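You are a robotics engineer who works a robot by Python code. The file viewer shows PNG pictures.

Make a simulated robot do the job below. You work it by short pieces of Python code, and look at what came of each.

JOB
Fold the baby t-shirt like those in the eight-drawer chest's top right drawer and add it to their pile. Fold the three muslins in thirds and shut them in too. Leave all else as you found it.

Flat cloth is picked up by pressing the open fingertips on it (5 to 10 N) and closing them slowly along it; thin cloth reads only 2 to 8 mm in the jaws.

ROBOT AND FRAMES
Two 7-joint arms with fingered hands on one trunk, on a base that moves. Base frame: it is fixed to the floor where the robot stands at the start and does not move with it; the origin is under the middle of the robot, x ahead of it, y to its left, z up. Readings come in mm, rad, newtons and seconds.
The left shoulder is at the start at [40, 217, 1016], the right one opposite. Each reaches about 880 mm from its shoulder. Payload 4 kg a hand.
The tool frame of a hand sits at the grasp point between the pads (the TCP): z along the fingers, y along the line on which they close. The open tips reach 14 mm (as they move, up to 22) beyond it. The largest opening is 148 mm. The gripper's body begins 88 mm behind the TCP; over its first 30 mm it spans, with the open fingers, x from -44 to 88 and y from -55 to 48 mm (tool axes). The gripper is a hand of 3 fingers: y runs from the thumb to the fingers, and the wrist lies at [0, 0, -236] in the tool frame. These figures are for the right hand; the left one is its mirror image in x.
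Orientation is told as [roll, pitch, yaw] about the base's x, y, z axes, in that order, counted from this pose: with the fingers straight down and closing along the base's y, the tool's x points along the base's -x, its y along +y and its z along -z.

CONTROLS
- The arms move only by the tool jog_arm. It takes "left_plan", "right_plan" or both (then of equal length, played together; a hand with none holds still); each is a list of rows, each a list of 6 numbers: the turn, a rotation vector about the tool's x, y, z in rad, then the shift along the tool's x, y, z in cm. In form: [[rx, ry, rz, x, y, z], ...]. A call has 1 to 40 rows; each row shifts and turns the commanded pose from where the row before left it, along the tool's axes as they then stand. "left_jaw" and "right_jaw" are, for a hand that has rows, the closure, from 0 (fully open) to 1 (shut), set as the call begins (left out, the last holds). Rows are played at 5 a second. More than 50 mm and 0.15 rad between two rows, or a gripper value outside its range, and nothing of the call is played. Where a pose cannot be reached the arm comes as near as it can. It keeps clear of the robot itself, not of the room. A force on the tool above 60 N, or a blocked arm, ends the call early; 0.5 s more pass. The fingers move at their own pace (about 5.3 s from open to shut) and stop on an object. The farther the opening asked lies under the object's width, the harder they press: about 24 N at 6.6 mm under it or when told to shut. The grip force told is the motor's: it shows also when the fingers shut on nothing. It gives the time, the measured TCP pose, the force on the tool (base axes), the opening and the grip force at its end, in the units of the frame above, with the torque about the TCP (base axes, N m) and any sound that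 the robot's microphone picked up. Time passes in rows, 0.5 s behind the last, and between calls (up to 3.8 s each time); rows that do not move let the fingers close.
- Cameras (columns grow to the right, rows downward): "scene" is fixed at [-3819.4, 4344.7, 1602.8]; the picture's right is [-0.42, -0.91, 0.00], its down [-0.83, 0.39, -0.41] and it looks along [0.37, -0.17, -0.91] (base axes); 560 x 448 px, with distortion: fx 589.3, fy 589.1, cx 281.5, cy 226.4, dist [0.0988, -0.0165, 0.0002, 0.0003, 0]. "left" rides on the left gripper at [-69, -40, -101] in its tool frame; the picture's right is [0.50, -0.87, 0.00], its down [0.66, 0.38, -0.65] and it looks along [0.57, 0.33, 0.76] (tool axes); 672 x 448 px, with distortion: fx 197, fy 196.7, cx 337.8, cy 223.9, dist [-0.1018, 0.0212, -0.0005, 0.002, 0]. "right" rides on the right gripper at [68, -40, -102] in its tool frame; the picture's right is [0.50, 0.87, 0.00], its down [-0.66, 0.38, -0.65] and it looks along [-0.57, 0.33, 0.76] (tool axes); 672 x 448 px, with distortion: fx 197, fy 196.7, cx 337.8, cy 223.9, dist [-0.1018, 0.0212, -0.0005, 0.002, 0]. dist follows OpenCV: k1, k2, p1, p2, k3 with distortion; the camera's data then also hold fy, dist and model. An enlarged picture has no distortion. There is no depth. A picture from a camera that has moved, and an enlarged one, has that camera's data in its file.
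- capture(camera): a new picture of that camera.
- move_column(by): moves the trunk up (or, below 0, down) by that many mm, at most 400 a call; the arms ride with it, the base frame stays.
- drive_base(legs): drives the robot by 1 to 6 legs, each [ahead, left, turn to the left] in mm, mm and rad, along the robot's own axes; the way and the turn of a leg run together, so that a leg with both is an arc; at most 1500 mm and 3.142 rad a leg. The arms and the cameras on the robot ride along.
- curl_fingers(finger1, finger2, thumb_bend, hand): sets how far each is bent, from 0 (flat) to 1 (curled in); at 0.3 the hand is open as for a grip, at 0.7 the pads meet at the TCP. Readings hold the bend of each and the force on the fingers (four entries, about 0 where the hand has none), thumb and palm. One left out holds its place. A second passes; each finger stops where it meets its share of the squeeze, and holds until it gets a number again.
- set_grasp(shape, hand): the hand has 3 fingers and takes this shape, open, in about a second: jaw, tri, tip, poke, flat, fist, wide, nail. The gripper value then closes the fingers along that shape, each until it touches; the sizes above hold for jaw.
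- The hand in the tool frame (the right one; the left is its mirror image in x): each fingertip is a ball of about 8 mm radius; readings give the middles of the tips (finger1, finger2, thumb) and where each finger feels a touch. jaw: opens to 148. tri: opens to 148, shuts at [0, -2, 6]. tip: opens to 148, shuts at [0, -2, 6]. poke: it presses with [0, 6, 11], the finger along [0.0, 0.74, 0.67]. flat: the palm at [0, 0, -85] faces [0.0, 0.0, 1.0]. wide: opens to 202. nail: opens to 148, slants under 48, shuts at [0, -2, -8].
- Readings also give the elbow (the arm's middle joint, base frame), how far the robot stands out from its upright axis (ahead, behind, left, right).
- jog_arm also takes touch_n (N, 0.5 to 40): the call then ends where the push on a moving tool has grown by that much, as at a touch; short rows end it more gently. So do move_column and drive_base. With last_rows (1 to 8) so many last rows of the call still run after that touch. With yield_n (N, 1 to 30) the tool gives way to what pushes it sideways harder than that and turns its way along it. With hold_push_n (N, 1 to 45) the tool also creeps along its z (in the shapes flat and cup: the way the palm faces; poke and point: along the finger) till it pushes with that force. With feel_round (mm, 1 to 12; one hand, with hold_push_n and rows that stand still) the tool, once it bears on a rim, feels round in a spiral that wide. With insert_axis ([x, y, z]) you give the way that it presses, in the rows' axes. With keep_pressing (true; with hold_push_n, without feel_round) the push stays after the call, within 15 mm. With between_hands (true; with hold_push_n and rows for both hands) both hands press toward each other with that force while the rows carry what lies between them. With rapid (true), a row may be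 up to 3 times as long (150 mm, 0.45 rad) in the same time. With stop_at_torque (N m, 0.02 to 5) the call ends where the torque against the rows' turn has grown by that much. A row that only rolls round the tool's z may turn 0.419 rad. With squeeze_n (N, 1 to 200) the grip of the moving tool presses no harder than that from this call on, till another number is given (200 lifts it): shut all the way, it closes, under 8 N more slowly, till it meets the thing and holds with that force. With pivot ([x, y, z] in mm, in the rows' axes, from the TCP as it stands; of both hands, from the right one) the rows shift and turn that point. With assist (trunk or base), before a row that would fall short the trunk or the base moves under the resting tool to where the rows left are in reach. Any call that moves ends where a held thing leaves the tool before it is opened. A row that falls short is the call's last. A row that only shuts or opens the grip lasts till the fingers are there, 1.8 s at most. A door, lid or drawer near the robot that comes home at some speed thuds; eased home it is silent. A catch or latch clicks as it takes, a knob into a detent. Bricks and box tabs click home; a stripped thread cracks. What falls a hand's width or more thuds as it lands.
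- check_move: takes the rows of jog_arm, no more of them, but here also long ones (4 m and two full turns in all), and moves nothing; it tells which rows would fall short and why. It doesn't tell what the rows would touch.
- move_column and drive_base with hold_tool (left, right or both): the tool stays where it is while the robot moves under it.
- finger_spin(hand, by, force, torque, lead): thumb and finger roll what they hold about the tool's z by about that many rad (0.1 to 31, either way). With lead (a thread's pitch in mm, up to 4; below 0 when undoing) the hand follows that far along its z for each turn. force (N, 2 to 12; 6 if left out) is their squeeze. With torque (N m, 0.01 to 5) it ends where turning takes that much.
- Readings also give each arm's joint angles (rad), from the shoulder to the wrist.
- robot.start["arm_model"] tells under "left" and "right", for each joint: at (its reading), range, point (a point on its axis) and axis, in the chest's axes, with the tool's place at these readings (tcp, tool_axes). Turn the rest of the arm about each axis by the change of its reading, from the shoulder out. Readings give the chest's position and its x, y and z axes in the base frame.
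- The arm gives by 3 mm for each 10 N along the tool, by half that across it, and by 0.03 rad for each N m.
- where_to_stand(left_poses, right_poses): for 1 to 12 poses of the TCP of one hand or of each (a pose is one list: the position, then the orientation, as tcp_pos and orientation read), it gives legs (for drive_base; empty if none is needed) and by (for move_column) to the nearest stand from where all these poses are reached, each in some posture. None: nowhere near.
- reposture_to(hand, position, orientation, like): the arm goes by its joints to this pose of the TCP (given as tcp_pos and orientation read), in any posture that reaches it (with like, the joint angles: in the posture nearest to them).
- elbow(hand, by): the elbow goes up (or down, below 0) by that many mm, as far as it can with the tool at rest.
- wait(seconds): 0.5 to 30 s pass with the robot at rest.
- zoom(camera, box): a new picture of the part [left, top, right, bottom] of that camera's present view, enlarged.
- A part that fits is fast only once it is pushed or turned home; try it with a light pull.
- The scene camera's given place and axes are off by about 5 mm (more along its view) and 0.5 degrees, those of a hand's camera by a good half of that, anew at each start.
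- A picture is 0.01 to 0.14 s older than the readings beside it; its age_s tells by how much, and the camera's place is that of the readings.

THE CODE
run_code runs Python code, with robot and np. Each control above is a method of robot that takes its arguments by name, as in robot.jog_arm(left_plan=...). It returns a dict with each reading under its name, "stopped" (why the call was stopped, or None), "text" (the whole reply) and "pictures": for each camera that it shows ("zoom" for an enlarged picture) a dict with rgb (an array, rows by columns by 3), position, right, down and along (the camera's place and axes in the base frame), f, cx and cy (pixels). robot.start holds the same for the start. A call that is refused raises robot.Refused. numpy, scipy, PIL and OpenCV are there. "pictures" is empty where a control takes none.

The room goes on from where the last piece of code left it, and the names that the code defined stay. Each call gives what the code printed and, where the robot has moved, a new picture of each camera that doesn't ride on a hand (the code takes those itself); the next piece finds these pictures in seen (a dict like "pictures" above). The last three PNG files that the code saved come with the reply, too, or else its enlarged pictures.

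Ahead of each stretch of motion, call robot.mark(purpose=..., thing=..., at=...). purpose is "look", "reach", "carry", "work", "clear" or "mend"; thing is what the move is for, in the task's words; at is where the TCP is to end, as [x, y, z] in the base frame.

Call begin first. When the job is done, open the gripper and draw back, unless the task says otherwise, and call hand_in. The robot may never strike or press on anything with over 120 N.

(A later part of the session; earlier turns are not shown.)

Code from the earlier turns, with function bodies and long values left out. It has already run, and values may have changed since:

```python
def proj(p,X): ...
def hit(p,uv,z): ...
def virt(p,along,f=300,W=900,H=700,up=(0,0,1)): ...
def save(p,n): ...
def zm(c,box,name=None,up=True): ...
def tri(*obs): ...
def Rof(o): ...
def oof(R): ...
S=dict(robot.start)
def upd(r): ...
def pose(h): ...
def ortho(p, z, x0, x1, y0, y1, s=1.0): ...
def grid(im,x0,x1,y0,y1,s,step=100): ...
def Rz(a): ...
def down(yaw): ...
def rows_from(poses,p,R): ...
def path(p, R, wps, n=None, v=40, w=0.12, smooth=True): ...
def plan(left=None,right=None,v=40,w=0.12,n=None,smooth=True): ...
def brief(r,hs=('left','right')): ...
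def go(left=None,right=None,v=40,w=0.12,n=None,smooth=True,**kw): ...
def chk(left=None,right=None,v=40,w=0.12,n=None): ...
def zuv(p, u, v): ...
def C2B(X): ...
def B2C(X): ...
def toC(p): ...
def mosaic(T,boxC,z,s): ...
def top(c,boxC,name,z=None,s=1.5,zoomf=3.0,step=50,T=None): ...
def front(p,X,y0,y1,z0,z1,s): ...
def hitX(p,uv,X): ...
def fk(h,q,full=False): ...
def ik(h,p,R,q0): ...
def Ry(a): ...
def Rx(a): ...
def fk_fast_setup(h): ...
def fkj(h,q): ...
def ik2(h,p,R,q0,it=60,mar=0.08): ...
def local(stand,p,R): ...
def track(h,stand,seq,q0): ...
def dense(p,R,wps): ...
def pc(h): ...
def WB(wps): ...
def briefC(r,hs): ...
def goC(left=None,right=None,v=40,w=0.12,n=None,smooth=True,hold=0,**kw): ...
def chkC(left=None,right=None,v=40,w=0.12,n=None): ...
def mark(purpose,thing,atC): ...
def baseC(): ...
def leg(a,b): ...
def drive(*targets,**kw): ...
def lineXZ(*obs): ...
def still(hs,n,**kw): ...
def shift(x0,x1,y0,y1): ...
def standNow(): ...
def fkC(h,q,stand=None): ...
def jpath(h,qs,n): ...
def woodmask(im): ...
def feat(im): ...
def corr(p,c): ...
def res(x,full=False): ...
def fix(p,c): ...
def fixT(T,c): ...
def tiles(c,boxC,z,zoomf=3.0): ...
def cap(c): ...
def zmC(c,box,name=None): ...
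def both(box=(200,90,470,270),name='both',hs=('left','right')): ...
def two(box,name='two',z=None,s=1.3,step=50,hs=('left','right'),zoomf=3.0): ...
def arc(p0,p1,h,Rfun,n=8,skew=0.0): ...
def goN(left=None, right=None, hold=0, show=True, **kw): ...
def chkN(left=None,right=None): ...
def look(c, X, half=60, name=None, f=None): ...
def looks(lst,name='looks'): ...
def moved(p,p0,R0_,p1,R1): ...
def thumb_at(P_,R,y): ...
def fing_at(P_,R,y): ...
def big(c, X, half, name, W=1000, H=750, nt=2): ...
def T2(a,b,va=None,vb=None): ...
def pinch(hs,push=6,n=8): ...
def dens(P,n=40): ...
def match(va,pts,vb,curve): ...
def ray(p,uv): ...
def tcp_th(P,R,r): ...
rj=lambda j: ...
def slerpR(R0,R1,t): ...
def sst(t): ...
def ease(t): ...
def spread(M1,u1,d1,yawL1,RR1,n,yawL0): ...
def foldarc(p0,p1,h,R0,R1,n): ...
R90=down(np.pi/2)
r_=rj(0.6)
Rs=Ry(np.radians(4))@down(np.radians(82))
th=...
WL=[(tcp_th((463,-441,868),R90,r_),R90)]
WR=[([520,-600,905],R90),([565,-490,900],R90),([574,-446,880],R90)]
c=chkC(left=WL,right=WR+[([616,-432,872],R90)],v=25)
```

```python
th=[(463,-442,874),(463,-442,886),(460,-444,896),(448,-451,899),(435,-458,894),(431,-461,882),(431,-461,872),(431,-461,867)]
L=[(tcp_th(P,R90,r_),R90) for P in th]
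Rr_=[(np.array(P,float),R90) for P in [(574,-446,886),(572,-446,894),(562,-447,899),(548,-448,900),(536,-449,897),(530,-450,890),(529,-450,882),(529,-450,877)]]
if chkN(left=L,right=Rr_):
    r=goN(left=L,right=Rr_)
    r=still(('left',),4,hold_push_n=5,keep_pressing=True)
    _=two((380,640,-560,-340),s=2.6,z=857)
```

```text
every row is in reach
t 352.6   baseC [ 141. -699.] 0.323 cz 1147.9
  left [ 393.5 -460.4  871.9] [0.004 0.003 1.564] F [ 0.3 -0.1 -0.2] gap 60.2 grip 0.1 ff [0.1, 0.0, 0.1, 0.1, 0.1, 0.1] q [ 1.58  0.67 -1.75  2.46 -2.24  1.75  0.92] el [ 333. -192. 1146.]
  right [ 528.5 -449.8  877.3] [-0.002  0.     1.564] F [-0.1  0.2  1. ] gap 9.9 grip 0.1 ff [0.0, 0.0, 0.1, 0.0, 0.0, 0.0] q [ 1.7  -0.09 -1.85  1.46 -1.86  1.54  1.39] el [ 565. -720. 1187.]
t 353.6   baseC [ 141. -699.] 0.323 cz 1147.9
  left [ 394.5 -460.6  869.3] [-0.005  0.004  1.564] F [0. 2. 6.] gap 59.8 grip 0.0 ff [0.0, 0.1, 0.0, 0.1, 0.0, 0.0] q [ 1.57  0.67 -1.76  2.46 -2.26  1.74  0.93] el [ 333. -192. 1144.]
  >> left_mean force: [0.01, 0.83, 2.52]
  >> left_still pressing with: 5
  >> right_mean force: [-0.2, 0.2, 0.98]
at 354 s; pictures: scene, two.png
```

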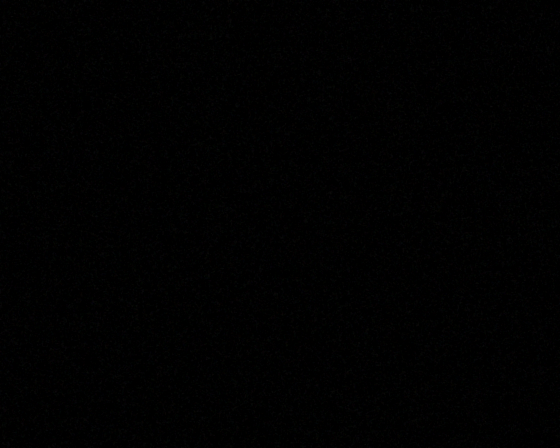

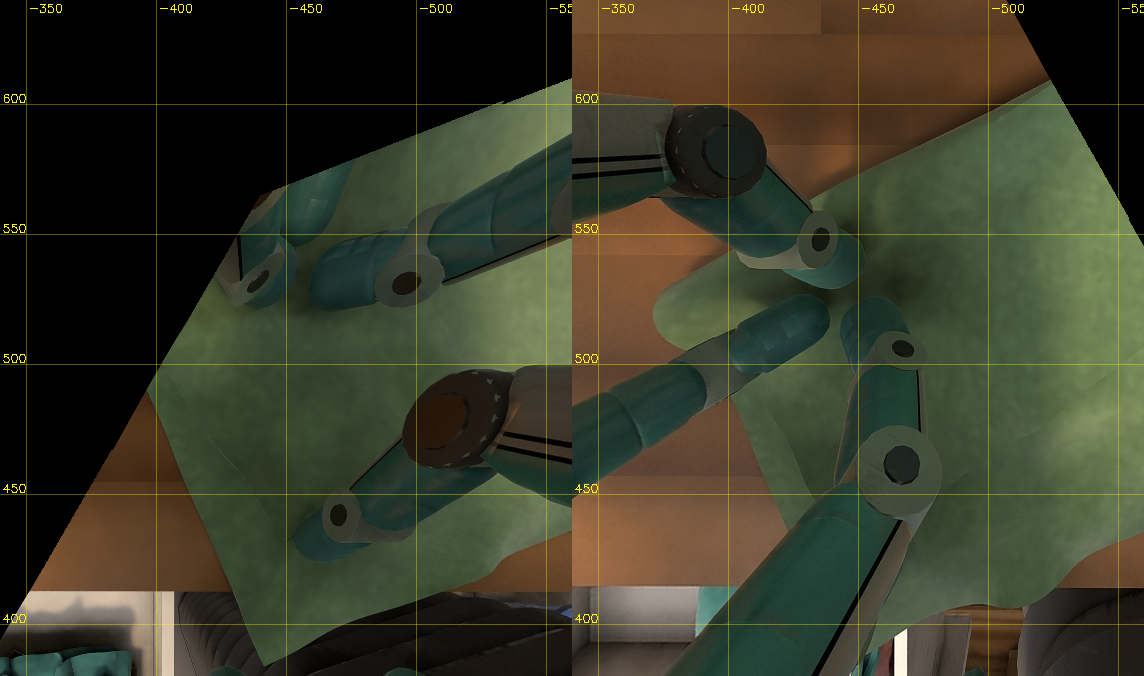

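```python
a=big('left',[435,-460,860],35,'bigL')
b=big('right',[435,-460,860],40,'bigR')
print(S['text'] if 'text' in S else S.keys())
```

```text
t: 353.6
left_tcp_pos: [506.7, -333.1, 869.3]
left_orientation: [-0.005, 0.004, 1.845]
left_force: [-0.5, 1.9, 6.0]
left_mean force: [0.01, 0.83, 2.52]
left_still pressing with: 5
left_wrist_torque: [-0.13, -0.27, 0.05]
left_finger_gap: 59.8
left_grip_force: 0.0
left_shape: jaw
left_bend: [0.54, 0.54, 0.54]
left_finger forces: [0.0, 0.1, 0.0, 0.1, 0.0, 0.0]
left_fingertips: [[-31.8, 18.4, 6.5], [32.6, 18.6, 5.8], [-0.6, -36.4, 5.9]]
left_joint angles: [1.574, 0.674, -1.758, 2.456, -2.258, 1.745, 0.929]
left_elbow: [373.0, -92.0, 1144.0]
right_tcp_pos: [632.6, -285.7, 877.4]
right_orientation: [-0.002, 0.0, 1.845]
right_force: [-0.2, 0.1, 1.1]
right_mean force: [-0.2, 0.2, 0.98]
right_wrist_torque: [0.0, -0.04, 0.01]
right_finger_gap: 9.9
right_grip_force: 0.1
right_shape: jaw
right_bend: [0.67, 0.67, 0.67]
right_finger forces: [0.1, 0.1, 0.1, 0.0, 0.0, 0.0]
right_fingertips: [[10.4, 7.7, 6.0], [-10.6, 5.9, 5.8], [-0.1, -12.6, 6.7]]
right_joint angles: [1.7, -0.094, -1.855, 1.461, -1.862, 1.538, 1.391]
right_elbow: [743.0, -535.0, 1187.0]
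left joints allow a turn about the tool's z of: [4.363, -2.618]
trunk travel left (down, up): [-319.0, 186.0]
robot x, y, heading: [329.6, -632.0, 0.604]
stands out: [510.0, 280.0, 490.0, 280.0]
chest position: [329.6, -629.7, 1147.9]
chest axes: [[0.8252, 0.5648, -0.0041], [-0.5648, 0.8252, -0.0014], [0.0026, 0.0035, 1.0]]
at 354 s; pictures: bigL.png, bigR.png
```

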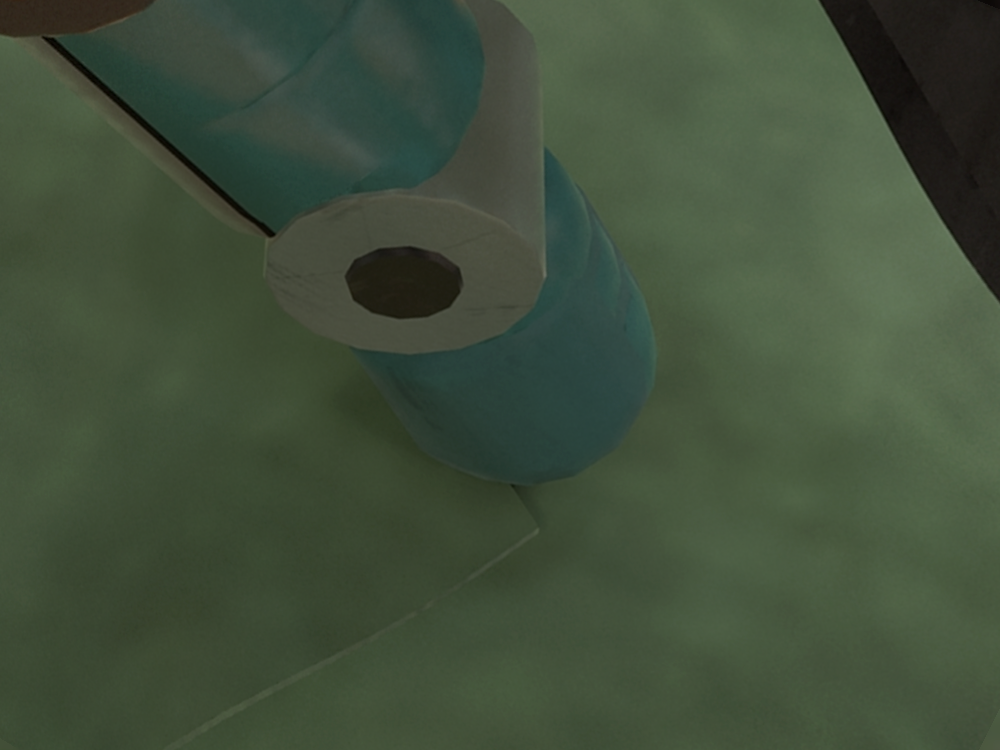

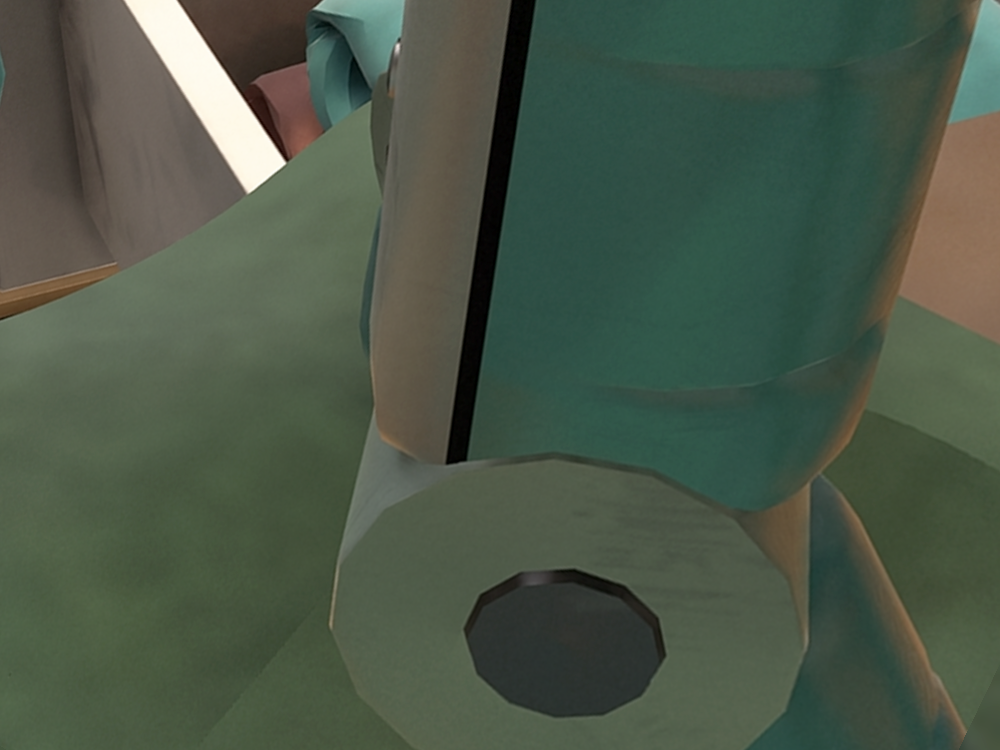

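```python
r=still(('right',),4,hold_push_n=2.5)
pr,Rr=pc('right')
u=np.array([0.93,0.37,0])
rows=[(pr+u*38*ease((i+1)/8),R90) for i in range(8)]
r=goN(right=rows,hold_push_n=2.5)
_=two((380,660,-580,-340),s=2.4,z=857)
```

```text
t 354.8   baseC [ 141. -699.] 0.323 cz 1147.9
  right [ 529.2 -450.   876. ] [-0.002  0.     1.564] F [-0.2 -0.   0.9] gap 9.9 grip 0.2 ff [0.0, 0.1, 0.0, 0.0, 0.1, 0.0] q [ 1.7  -0.09 -1.86  1.46 -1.86  1.54  1.39] el [ 565. -720. 1186.]
  >> left_mean force: [-0.76, 1.48, 5.96]
  >> left_still pressing with: 5
  >> right_mean force: [-0.25, -0.08, 0.86]
t 356.8   baseC [ 141. -699.] 0.323 cz 1147.9
  right [ 564.  -436.   872.1] [-0.002  0.002  1.572] F [-0.5 -0.2  0. ] gap 9.9 grip 0.1 ff [0.1, 0.0, 0.0, 0.1, 0.0, 0.1] q [ 1.68 -0.13 -1.88  1.28 -1.83  1.55  1.23] el [ 560. -709. 1179.]
  >> left_still pressing with: 5
at 357 s; pictures: scene, two.png
```

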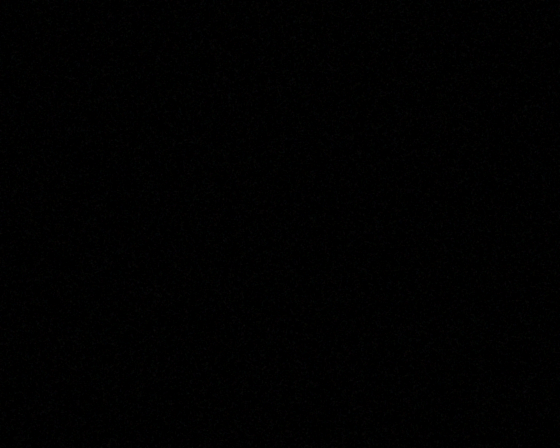

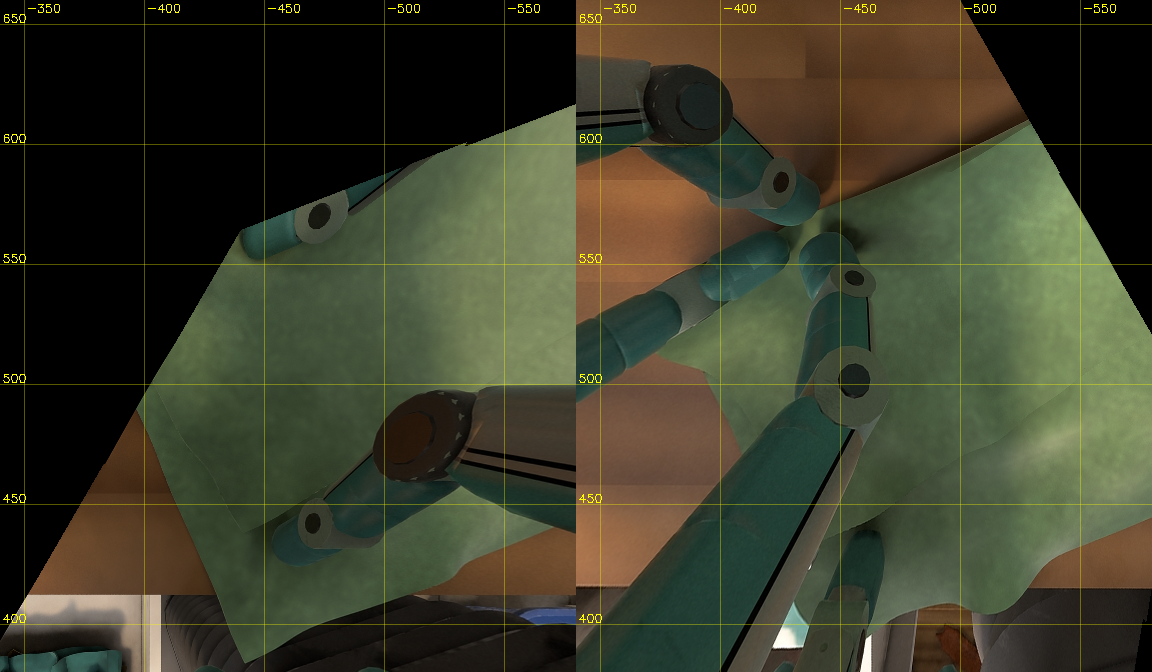

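```python
rows=[(np.array(P,float),R90) for P in [(563,-436,880),(555,-440,887),(541,-447,888),(528,-454,885),(523,-456,878),(523,-456,873),(523,-456,871)]]
r=goN(right=rows)
r=still(('right',),3,hold_push_n=3)
```

```text
t 359.4   baseC [ 141. -699.] 0.323 cz 1147.9
  right [ 523.5 -456.1  870.9] [ 0.005 -0.004  1.572] F [-0.5  0.7  1.9] gap 10.2 grip 0.1 ff [0.0, 0.0, 0.0, 0.0, 0.0, 0.1] q [ 1.69 -0.08 -1.86  1.5  -1.87  1.52  1.41] el [ 568. -725. 1183.]
  >> left_still pressing with: 5
t 360.1   baseC [ 141. -699.] 0.323 cz 1147.9
  right [ 523.8 -456.   870.8] [ 0.005 -0.004  1.572] F [-1.1  0.7  3.3] gap 10.6 grip 0.0 ff [0.0, 0.0, 0.1, 0.1, 0.0, 0.0] q [ 1.69 -0.08 -1.86  1.5  -1.87  1.52  1.41] el [ 568. -725. 1183.]
  >> left_mean force: [-0.08, 1.72, 5.23]
  >> left_still pressing with: 5
  >> right_mean force: [-0.73, 0.59, 2.23]
at 360 s; pictures: scene
```

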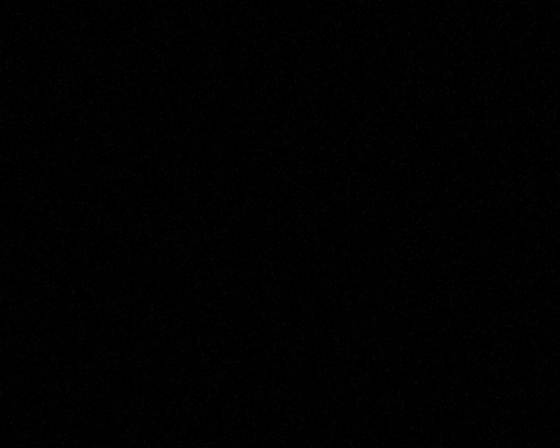

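```python
pr,Rr=pc('right')
u=np.array([0.93,0.37,0])
rows=[(pr+u*46*ease((i+1)/9),R90) for i in range(9)]
r=goN(right=rows,hold_push_n=2.5)
_=two((380,660,-580,-340),s=2.4,z=857)
```

```text
t 362.5   baseC [ 141. -699.] 0.323 cz 1147.9
  right [ 566.1 -439.5  870.8] [0.    0.003 1.573] F [-1.5 -0.1  2.4] gap 10.6 grip 0.0 ff [0.0, 0.0, 0.0, 0.0, 0.0, 0.1] q [ 1.68 -0.12 -1.88  1.28 -1.83  1.54  1.22] el [ 562. -712. 1179.]
  >> left_still pressing with: 5
at 363 s; pictures: scene, two.png
```

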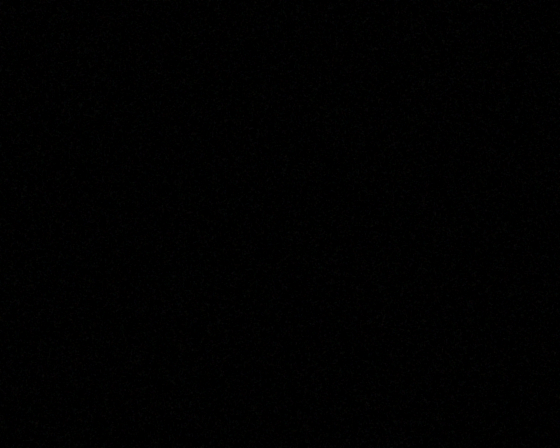

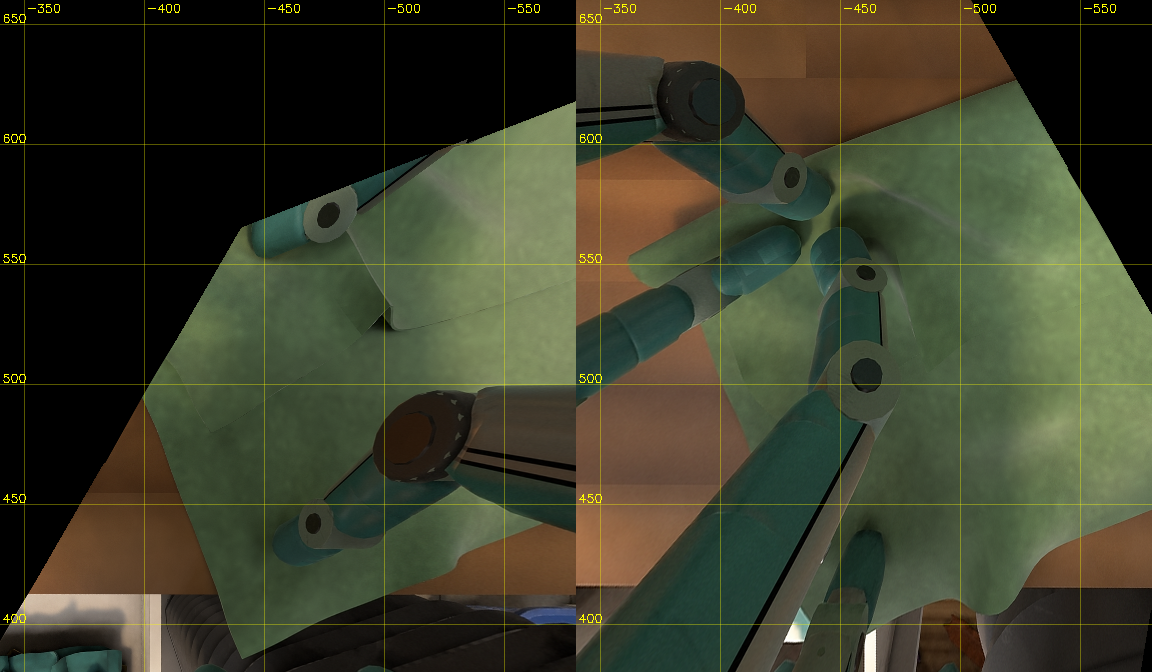

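```python
pr,Rr=pc('right')
rows=[(pr+np.array([-0.36,0.93,0])*9*(i+1)/3,R90) for i in range(3)]
r=goN(right=rows,hold_push_n=2.5)
pr,Rr=pc('right');pl,Rl=pc('left')
n=14;L=[];Rr_=[]
pl1=tcp_th((500,-395,895),R90,r_)
for i in range(1,n+1):
    t=ease(max(0,i-2)/(n-2))
    Rr_.append((np.array([pr[0]+64*t,pr[1]-3*t+6*np.sin(np.pi*t),870.3]),down(np.pi/2-np.radians(21)*t)))
    tl=ease(max(0,i-3)/(n-3));p=pl+(pl1-pl)*tl;p[2]=pl[2]+(pl1[2]-pl[2])*min(1,i/3)
    L.append((p,R90))
if chkN(left=L,right=Rr_):
    r=goN(left=L,right=Rr_)
    _=two((400,720,-700,-320),s=1.6,z=857)
```

```text
t 363.6   baseC [ 141. -699.] 0.323 cz 1147.9
  right [ 563.  -430.5  870.8] [-0.005 -0.002  1.564] F [-0.3 -0.7  1.2] gap 10.6 grip 0.1 ff [0.0, 0.0, 0.1, 0.1, 0.0, 0.1] q [ 1.68 -0.14 -1.88  1.26 -1.83  1.54  1.23] el [ 558. -704. 1178.]
  >> left_still pressing with: 5
every row is in reach
t 367.0   baseC [ 141. -699.] 0.323 cz 1147.9
  left [ 462.  -394.7  897.9] [0.009 0.    1.572] F [ 0.3 -0.1  0.2] gap 60.5 grip 0.1 ff [0.0, 0.1, 0.0, 0.0, 0.0, 0.0] q [ 1.67  0.78 -1.75  2.17 -2.1   1.74  0.54] el [ 302. -170. 1172.]
  right [ 627.  -432.6  870.9] [0.007 0.    1.208] F [-1.8 -0.4  4.9] gap 10.2 grip 0.1 ff [0.2, 0.0, 0.0, 0.0, 0.0, 0.0] q [ 1.65 -0.15 -1.89  0.99 -1.79  1.6   1.31] el [ 556. -702. 1166.]
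at 367 s; pictures: scene, two.png
```

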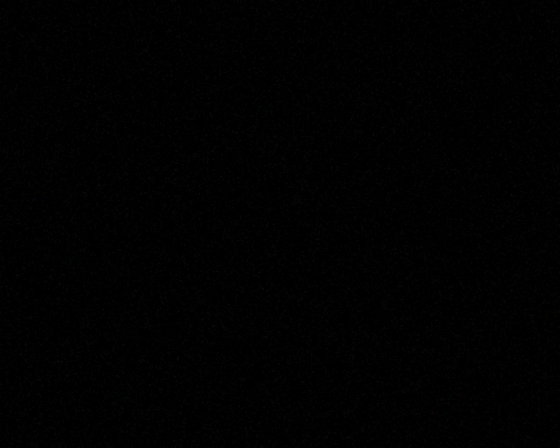

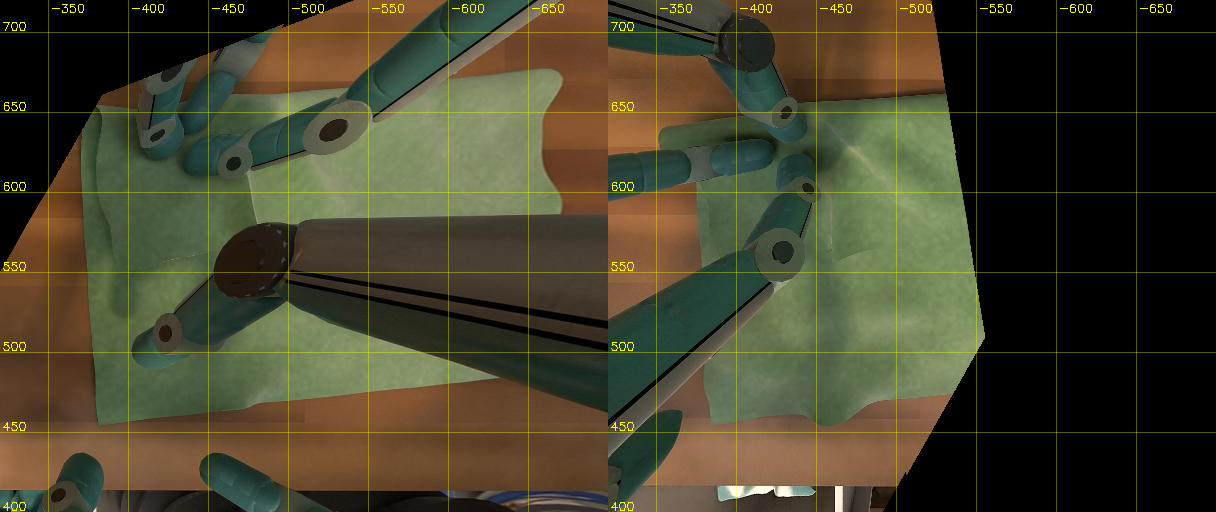

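```python
R97=down(np.radians(97))
pr,Rr=pc('right')
WR=[([pr[0],pr[1],893],Rr),([590,-500,912],down(np.radians(80))),(tcp_th((530,-632,900),R97,r_),R97),(tcp_th((530,-640,888),R97,r_),R97)]
WL=[(tcp_th((499,-401,886),R97,r_),R97)]
mark('reach','green muslin',WR[-1][0])
r=goC(left=WL,right=WR,v=24)
_=two((400,720,-720,-340),s=1.6,z=857)
```

```text
t 370.5   baseC [ 141. -699.] 0.323 cz 1147.9
  left [ 462.8 -405.5  892.3] [0.004 0.    1.693] F [0.6 0.2 0.1] gap 60.5 grip 0.1 ff [0.1, 0.1, 0.1, 0.1, 0.1, 0.1] q [ 1.64  0.75 -1.73  2.18 -2.13  1.75  0.69] el [ 309. -174. 1164.]
  right [ 493.  -645.7  892.7] [-0.007  0.002  1.691] F [-0.8  0.6  0.8] gap 11.2 grip 0.1 ff [0.0, 0.1, 0.1, 0.0, 0.0, 0.0] q [ 1.79  0.38 -1.9   2.23 -2.    1.5   1.59] el [ 604. -886. 1216.]
at 370 s; pictures: scene, two.png
```

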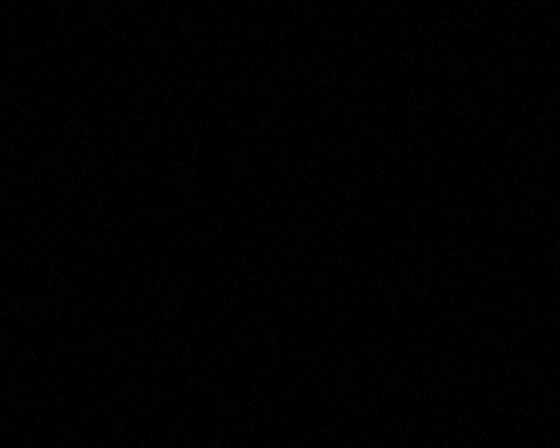

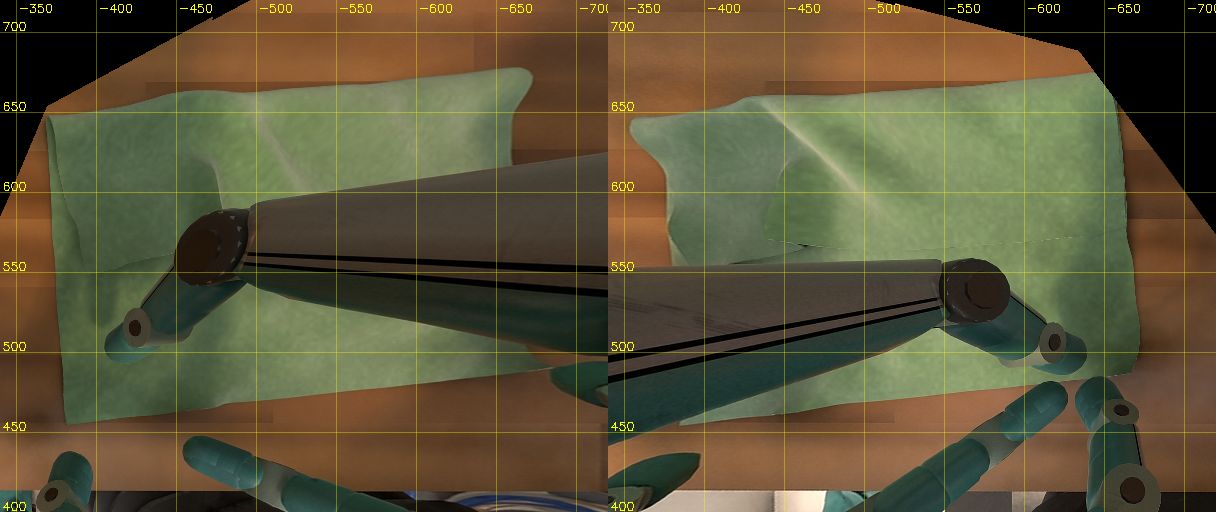

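```python
def pinch_edge(spec,j0=0.6,push=6,still_thumb=1.0,ndown=6,zc=870.5,jaws=None):
    # spec: {hand:(thumbXY,R)}; comes down, presses, closes with the thumb kept still
    r0=rj(j0);rows={}
    for h,(P,R) in spec.items():
        p0,R0=pc(h);p1=tcp_th((P[0],P[1],0),R,r0);p1[2]=zc
        rows[h]=[]
        for i in range(1,ndown+1):
            t=ease(i/ndown);th=ease(min(1,i/(ndown*0.6)))
            p=p0+(p1-p0)*th;p[2]=p0[2]+(p1[2]-p0[2])*t
            rows[h].append((p,slerpR(R0,R,th)))
    goN(**rows,**{h+'_jaw':j0 for h in spec})
    still(tuple(spec),3,hold_push_n=push)
    n=int(round((1-j0)*5.3*5));rows={}
    for h,(P,R) in spec.items():
        p0,R0=pc(h);d=-R[:,1]*(r0-8)*still_thumb
        rows[h]=[(p0+d*min(1,i/n),R) for i in range(1,n+2)]
    return goN(**rows,hold_push_n=push,**{h+'_jaw':1.0 for h in spec})
r=pinch_edge({'left':((499,-398),R97),'right':((527,-642),R97)},ndown=9,still_thumb=0.9)
_=both()
_=two((400,720,-720,-340),s=1.6,z=857)
```

```text
t 372.8   baseC [ 141. -699.] 0.323 cz 1147.9
  left [ 462.4 -403.   870.3] [0.004 0.    1.693] F [0.3 0.4 0. ] gap 60.5 grip 0.1 ff [0.1, 0.1, 0.0, 0.1, 0.1, 0.0] q [ 1.6   0.76 -1.75  2.17 -2.17  1.72  0.7 ] el [ 308. -174. 1151.]
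  right [ 490.5 -646.8  870.5] [0.005 0.002 1.691] F [-0.   0.3  1.2] gap 59.5 grip 0.0 ff [0.0, 0.0, 0.1, 0.0, 0.0, 0.0] q [ 1.74  0.37 -1.92  2.23 -2.04  1.48  1.61] el [ 607. -884. 1199.]
t 374.0   baseC [ 141. -699.] 0.323 cz 1147.9
  left [ 462.7 -402.8  870.3] [-0.005  0.003  1.693] F [-0.1 -0.3  9.3] gap 58.2 grip 0.1 ff [3.2, 3.3, 0.0, 0.0, 0.0, 0.1] q [ 1.59  0.76 -1.75  2.17 -2.18  1.71  0.7 ] el [ 306. -173. 1150.]
  right [ 490.8 -646.6  869.9] [0.002 0.    1.691] F [-0.7  0.9  4.5] gap 59.8 grip 0.0 ff [0.0, 0.7, 0.0, 0.0, 0.0, 0.0] q [ 1.74  0.37 -1.92  2.22 -2.05  1.48  1.61] el [ 607. -884. 1198.]
  >> left_mean force: [-0.03, 0.59, 6.07]
  >> left_touch: [[-31.5, 19.0, 14.8], [32.4, 19.0, 15.0], -]
  >> right_mean force: [-0.43, 0.39, 3.88]
  >> right_touch: [-, [-32.3, 18.8, 15.0], -]
t 377.0   baseC [ 141. -699.] 0.323 cz 1147.9
  left [ 488.4 -400.   871.6] [-0.002  0.     1.693] F [-1.  -0.5  9. ] gap 0.0 grip 24.1 ff [0.0, 0.5, 0.0, 0.0, 0.0, 0.0] q [ 1.6   0.72 -1.75  2.07 -2.15  1.71  0.64] el [ 318. -181. 1152.]
  right [ 516.7 -643.   871.1] [0.    0.    1.702] F [-0.8  1.4  6. ] gap 0.0 grip 24.4 ff [1.9, 0.0, 0.0, 0.0, 0.0, 0.0] q [ 1.75  0.39 -1.93  2.14 -2.01  1.47  1.49] el [ 607. -891. 1200.]
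  >> left_touch: [-, [11.3, 2.5, 15.9], -]
  >> right_touch: [[7.7, 1.8, 16.2], -, -]
at 377 s; pictures: scene, both.png, two.png
```

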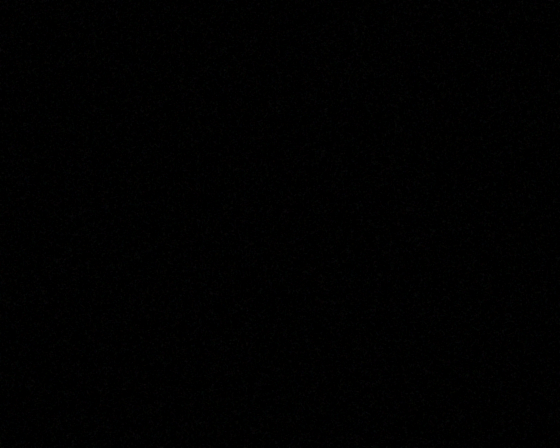

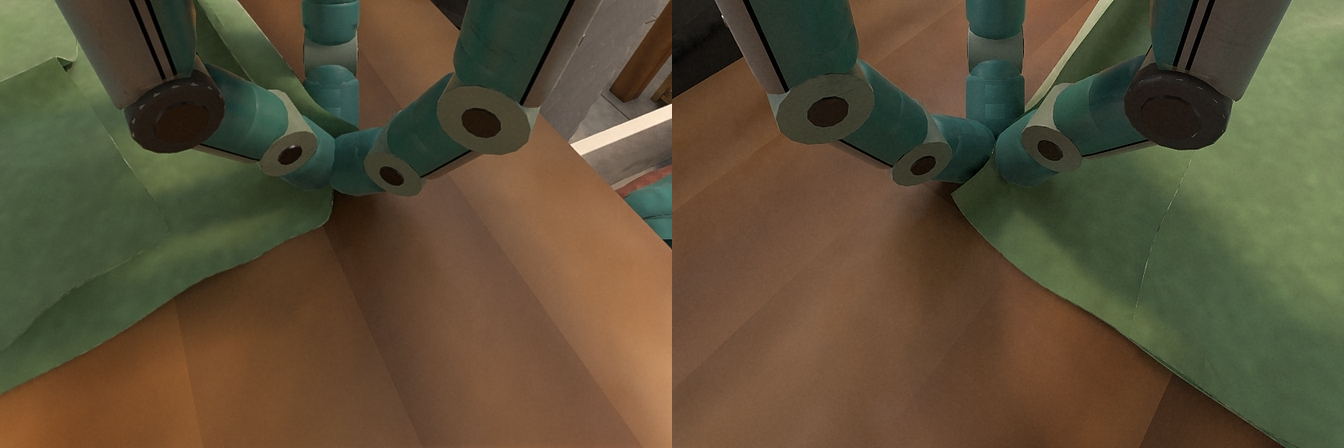

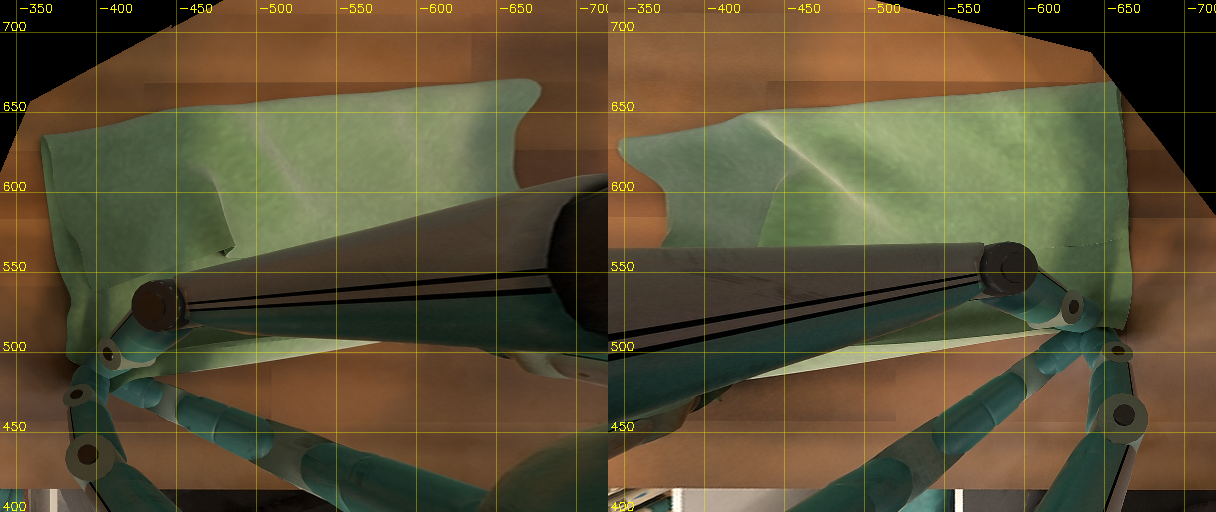

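```python
L=foldarc(pc('left')[0],[599,-387,882],38,R97,R97,12)
Rr_=foldarc(pc('right')[0],[622,-631,882],34,R97,R97,12)
if chkN(left=L,right=Rr_):
    mark('work','green muslin',Rr_[-1][0])
    r=goN(left=L,right=Rr_)
    _=two((440,720,-720,-340),s=1.6,z=860)
    _=both()
```

```text
every row is in reach
t 380.3   baseC [ 141. -699.] 0.323 cz 1147.9
  left [ 599.2 -387.8  878. ] [ 0.007 -0.004  1.691] F [ 0.1 -2.7  0.2] gap 0.0 grip 23.6 ff [0.0, 0.0, 0.0, 0.1, 0.0, 0.2] q [ 1.62  0.53 -1.75  1.59 -2.05  1.7   0.34] el [ 373. -227. 1159.]
  right [ 622.5 -631.2  879.8] [ 0.    -0.005  1.693] F [-0.6  3.5  0.7] gap 0.0 grip 23.9 ff [0.0, 0.0, 0.0, 0.0, 0.0, 0.0] q [ 1.76  0.41 -1.95  1.79 -1.88  1.47  1.1 ] el [ 606. -900. 1204.]
at 380 s; pictures: scene, two.png, both.png
```

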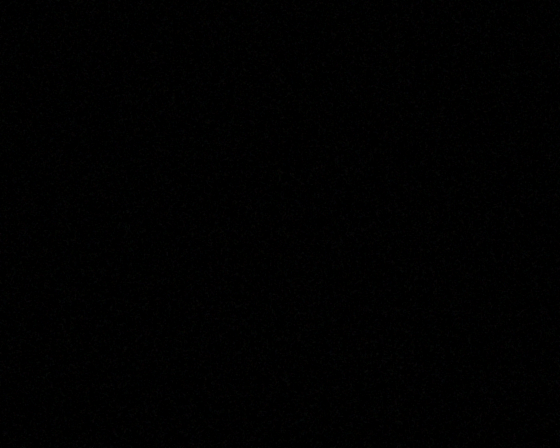

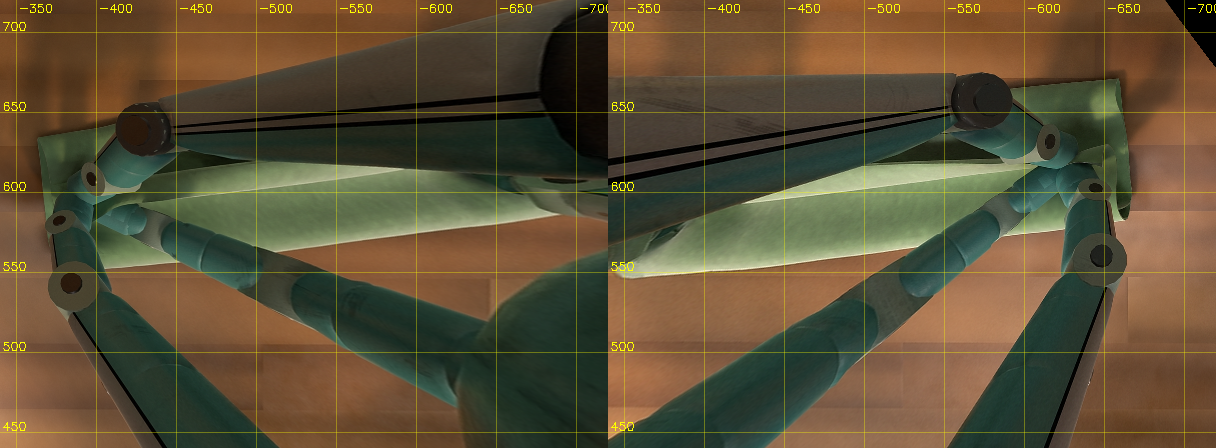

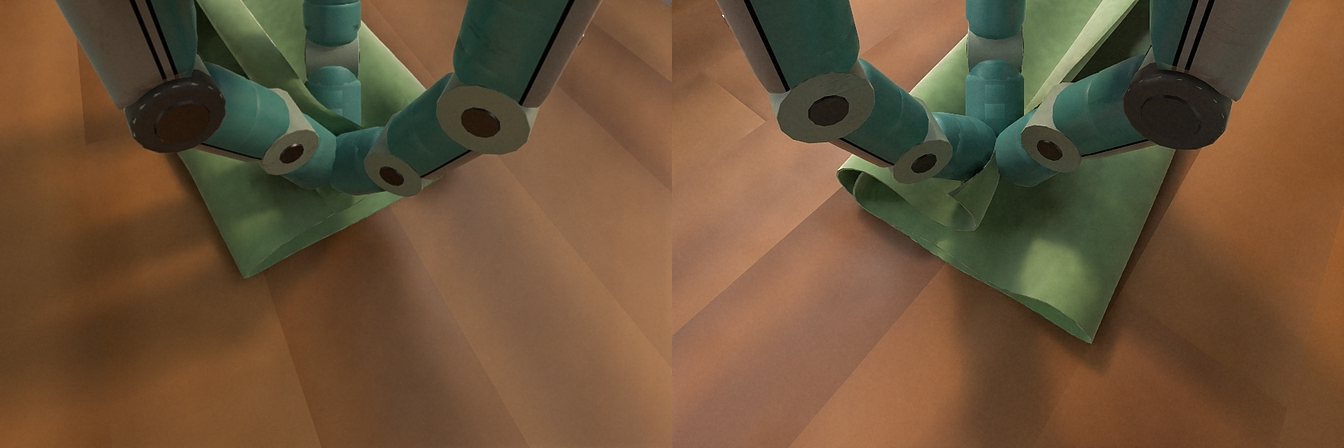

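```python
u=np.array([0.993,0.118,0]);v=np.array([0.118,-0.993,0])
pl,Rl=pc('left');pr,Rr=pc('right')
L=[(pl+(-16*u+1.5*v+[0,0,1])*ease((i+1)/4),R97) for i in range(4)]
Rr_=[(pr+(-16*u-1.5*v+[0,0,-1])*ease((i+1)/4),R97) for i in range(4)]
r=goN(left=L,right=Rr_)
pl,Rl=pc('left');pr,Rr=pc('right')
n=7
L=[(pl+(8*u)*(i+1)/n,R97) for i in range(n)]
Rr_=[(pr+(8*u)*(i+1)/n,R97) for i in range(n)]
mark('clear','green muslin',Rr_[-1][0])
r=goN(left=L,right=Rr_,left_jaw=0.72,right_jaw=0.72)
_=two((440,720,-720,-340),s=1.6,z=860)
_=both()
```

```text
t 381.6   baseC [ 141. -699.] 0.323 cz 1147.9
  left [ 583.1 -390.2  878.6] [0.002 0.003 1.7  ] F [ 0.5 -1.9 -0.1] gap 0.0 grip 24.0 ff [0.1, 0.0, 0.1, 0.0, 0.0, 0.1] q [ 1.62  0.56 -1.74  1.68 -2.07  1.7   0.4 ] el [ 363. -218. 1159.]
  right [ 606.4 -631.6  877.5] [0.002 0.005 1.684] F [-0.2  1.9  0.8] gap 0.0 grip 23.9 ff [0.0, 0.0, 0.0, 0.1, 0.1, 0.0] q [ 1.76  0.41 -1.94  1.84 -1.9   1.48  1.16] el [ 606. -897. 1204.]
t 384.2   baseC [ 141. -699.] 0.323 cz 1147.9
  left [ 590.7 -389.3  878.7] [-0.004 -0.002  1.691] F [ 0.2  0.1 -0.4] gap 42.9 grip 0.1 ff [0.0, 0.1, 0.0, 0.1, 0.1, 0.1] q [ 1.62  0.55 -1.75  1.64 -2.07  1.7   0.38] el [ 367. -221. 1159.]
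  right [ 612.8 -630.   878.6] [-0.004  0.     1.695] F [-0.8  0.   1. ] gap 41.9 grip 0.1 ff [0.0, 0.1, 0.0, 0.0, 0.0, 0.1] q [ 1.76  0.41 -1.94  1.82 -1.9   1.47  1.13] el [ 606. -897. 1204.]
at 384 s; pictures: scene, two.png, both.png
```

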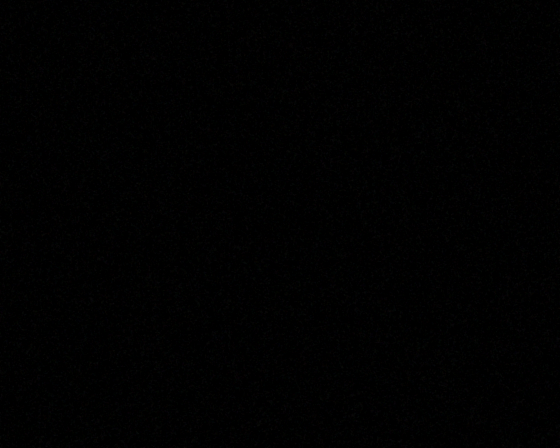

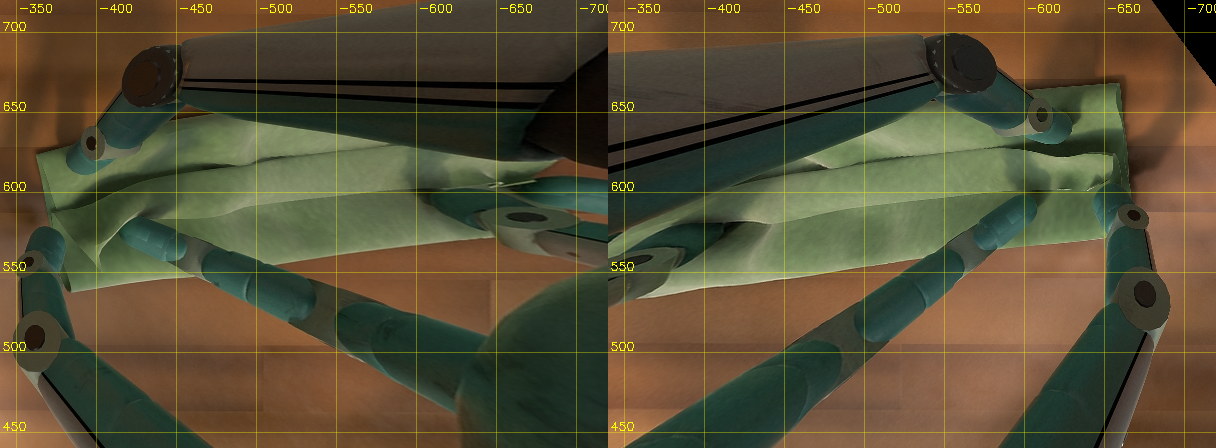

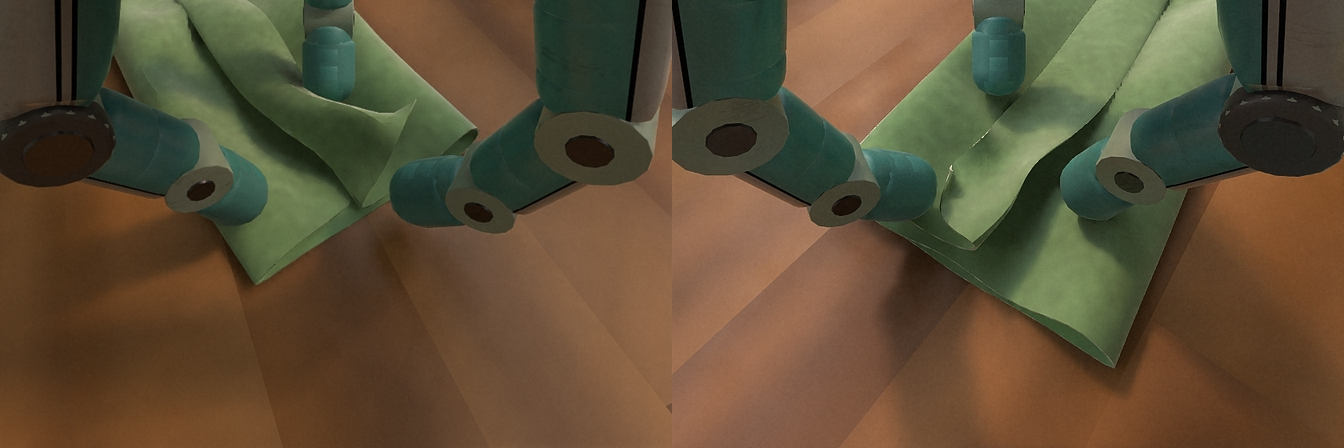

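```python
a=big('left',[600,-440,868],75,'bigL')
b=big('right',[612,-590,868],75,'bigR')
```

```text
at 384 s; pictures: bigL.png, bigR.png
```

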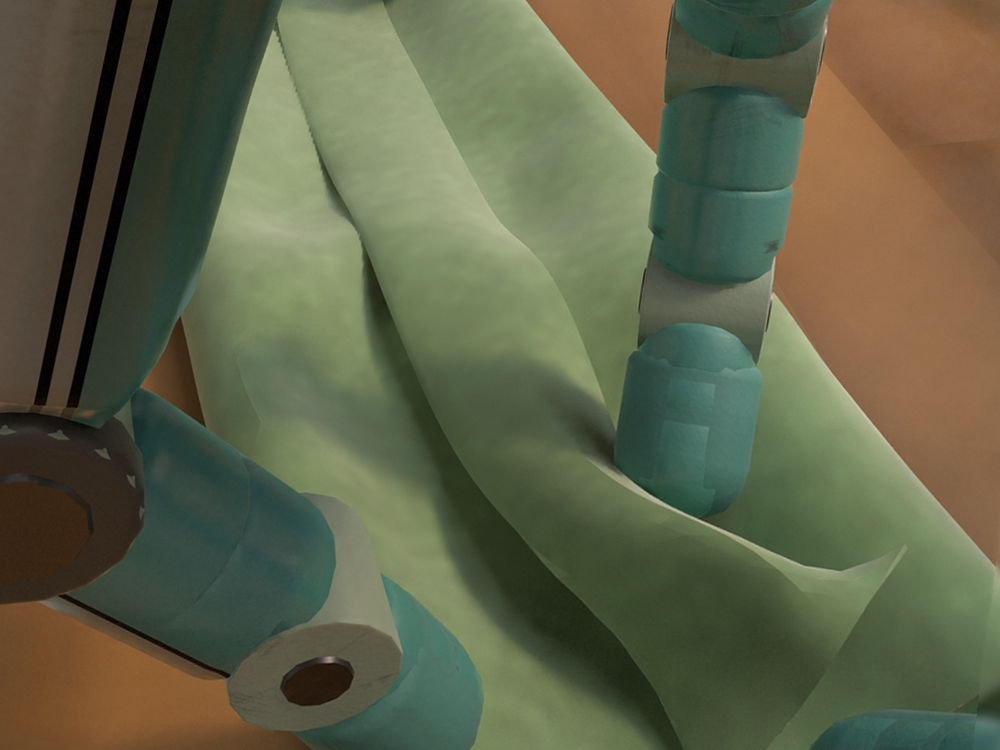

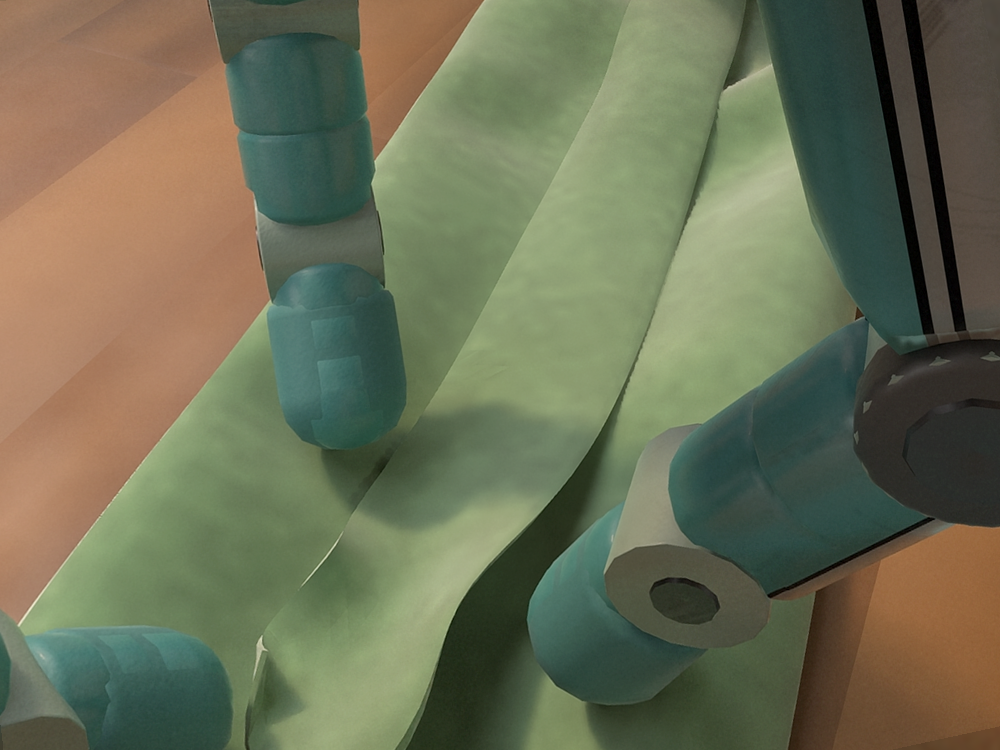

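```python
b=big('right',[590,-420,870],60,'bigR')
a=big('left',[585,-400,870],45,'bigL')
pl,Rl=pc('left')
for t in S['left_fingertips']: print(np.round(pl+Rl@np.array(t),1))
```

```text
[ 573.6 -366.2  873.4]
[ 579.1 -416.3  872.9]
[ 619.3 -385.4  872.7]
at 384 s; pictures: bigR.png, bigL.png
```

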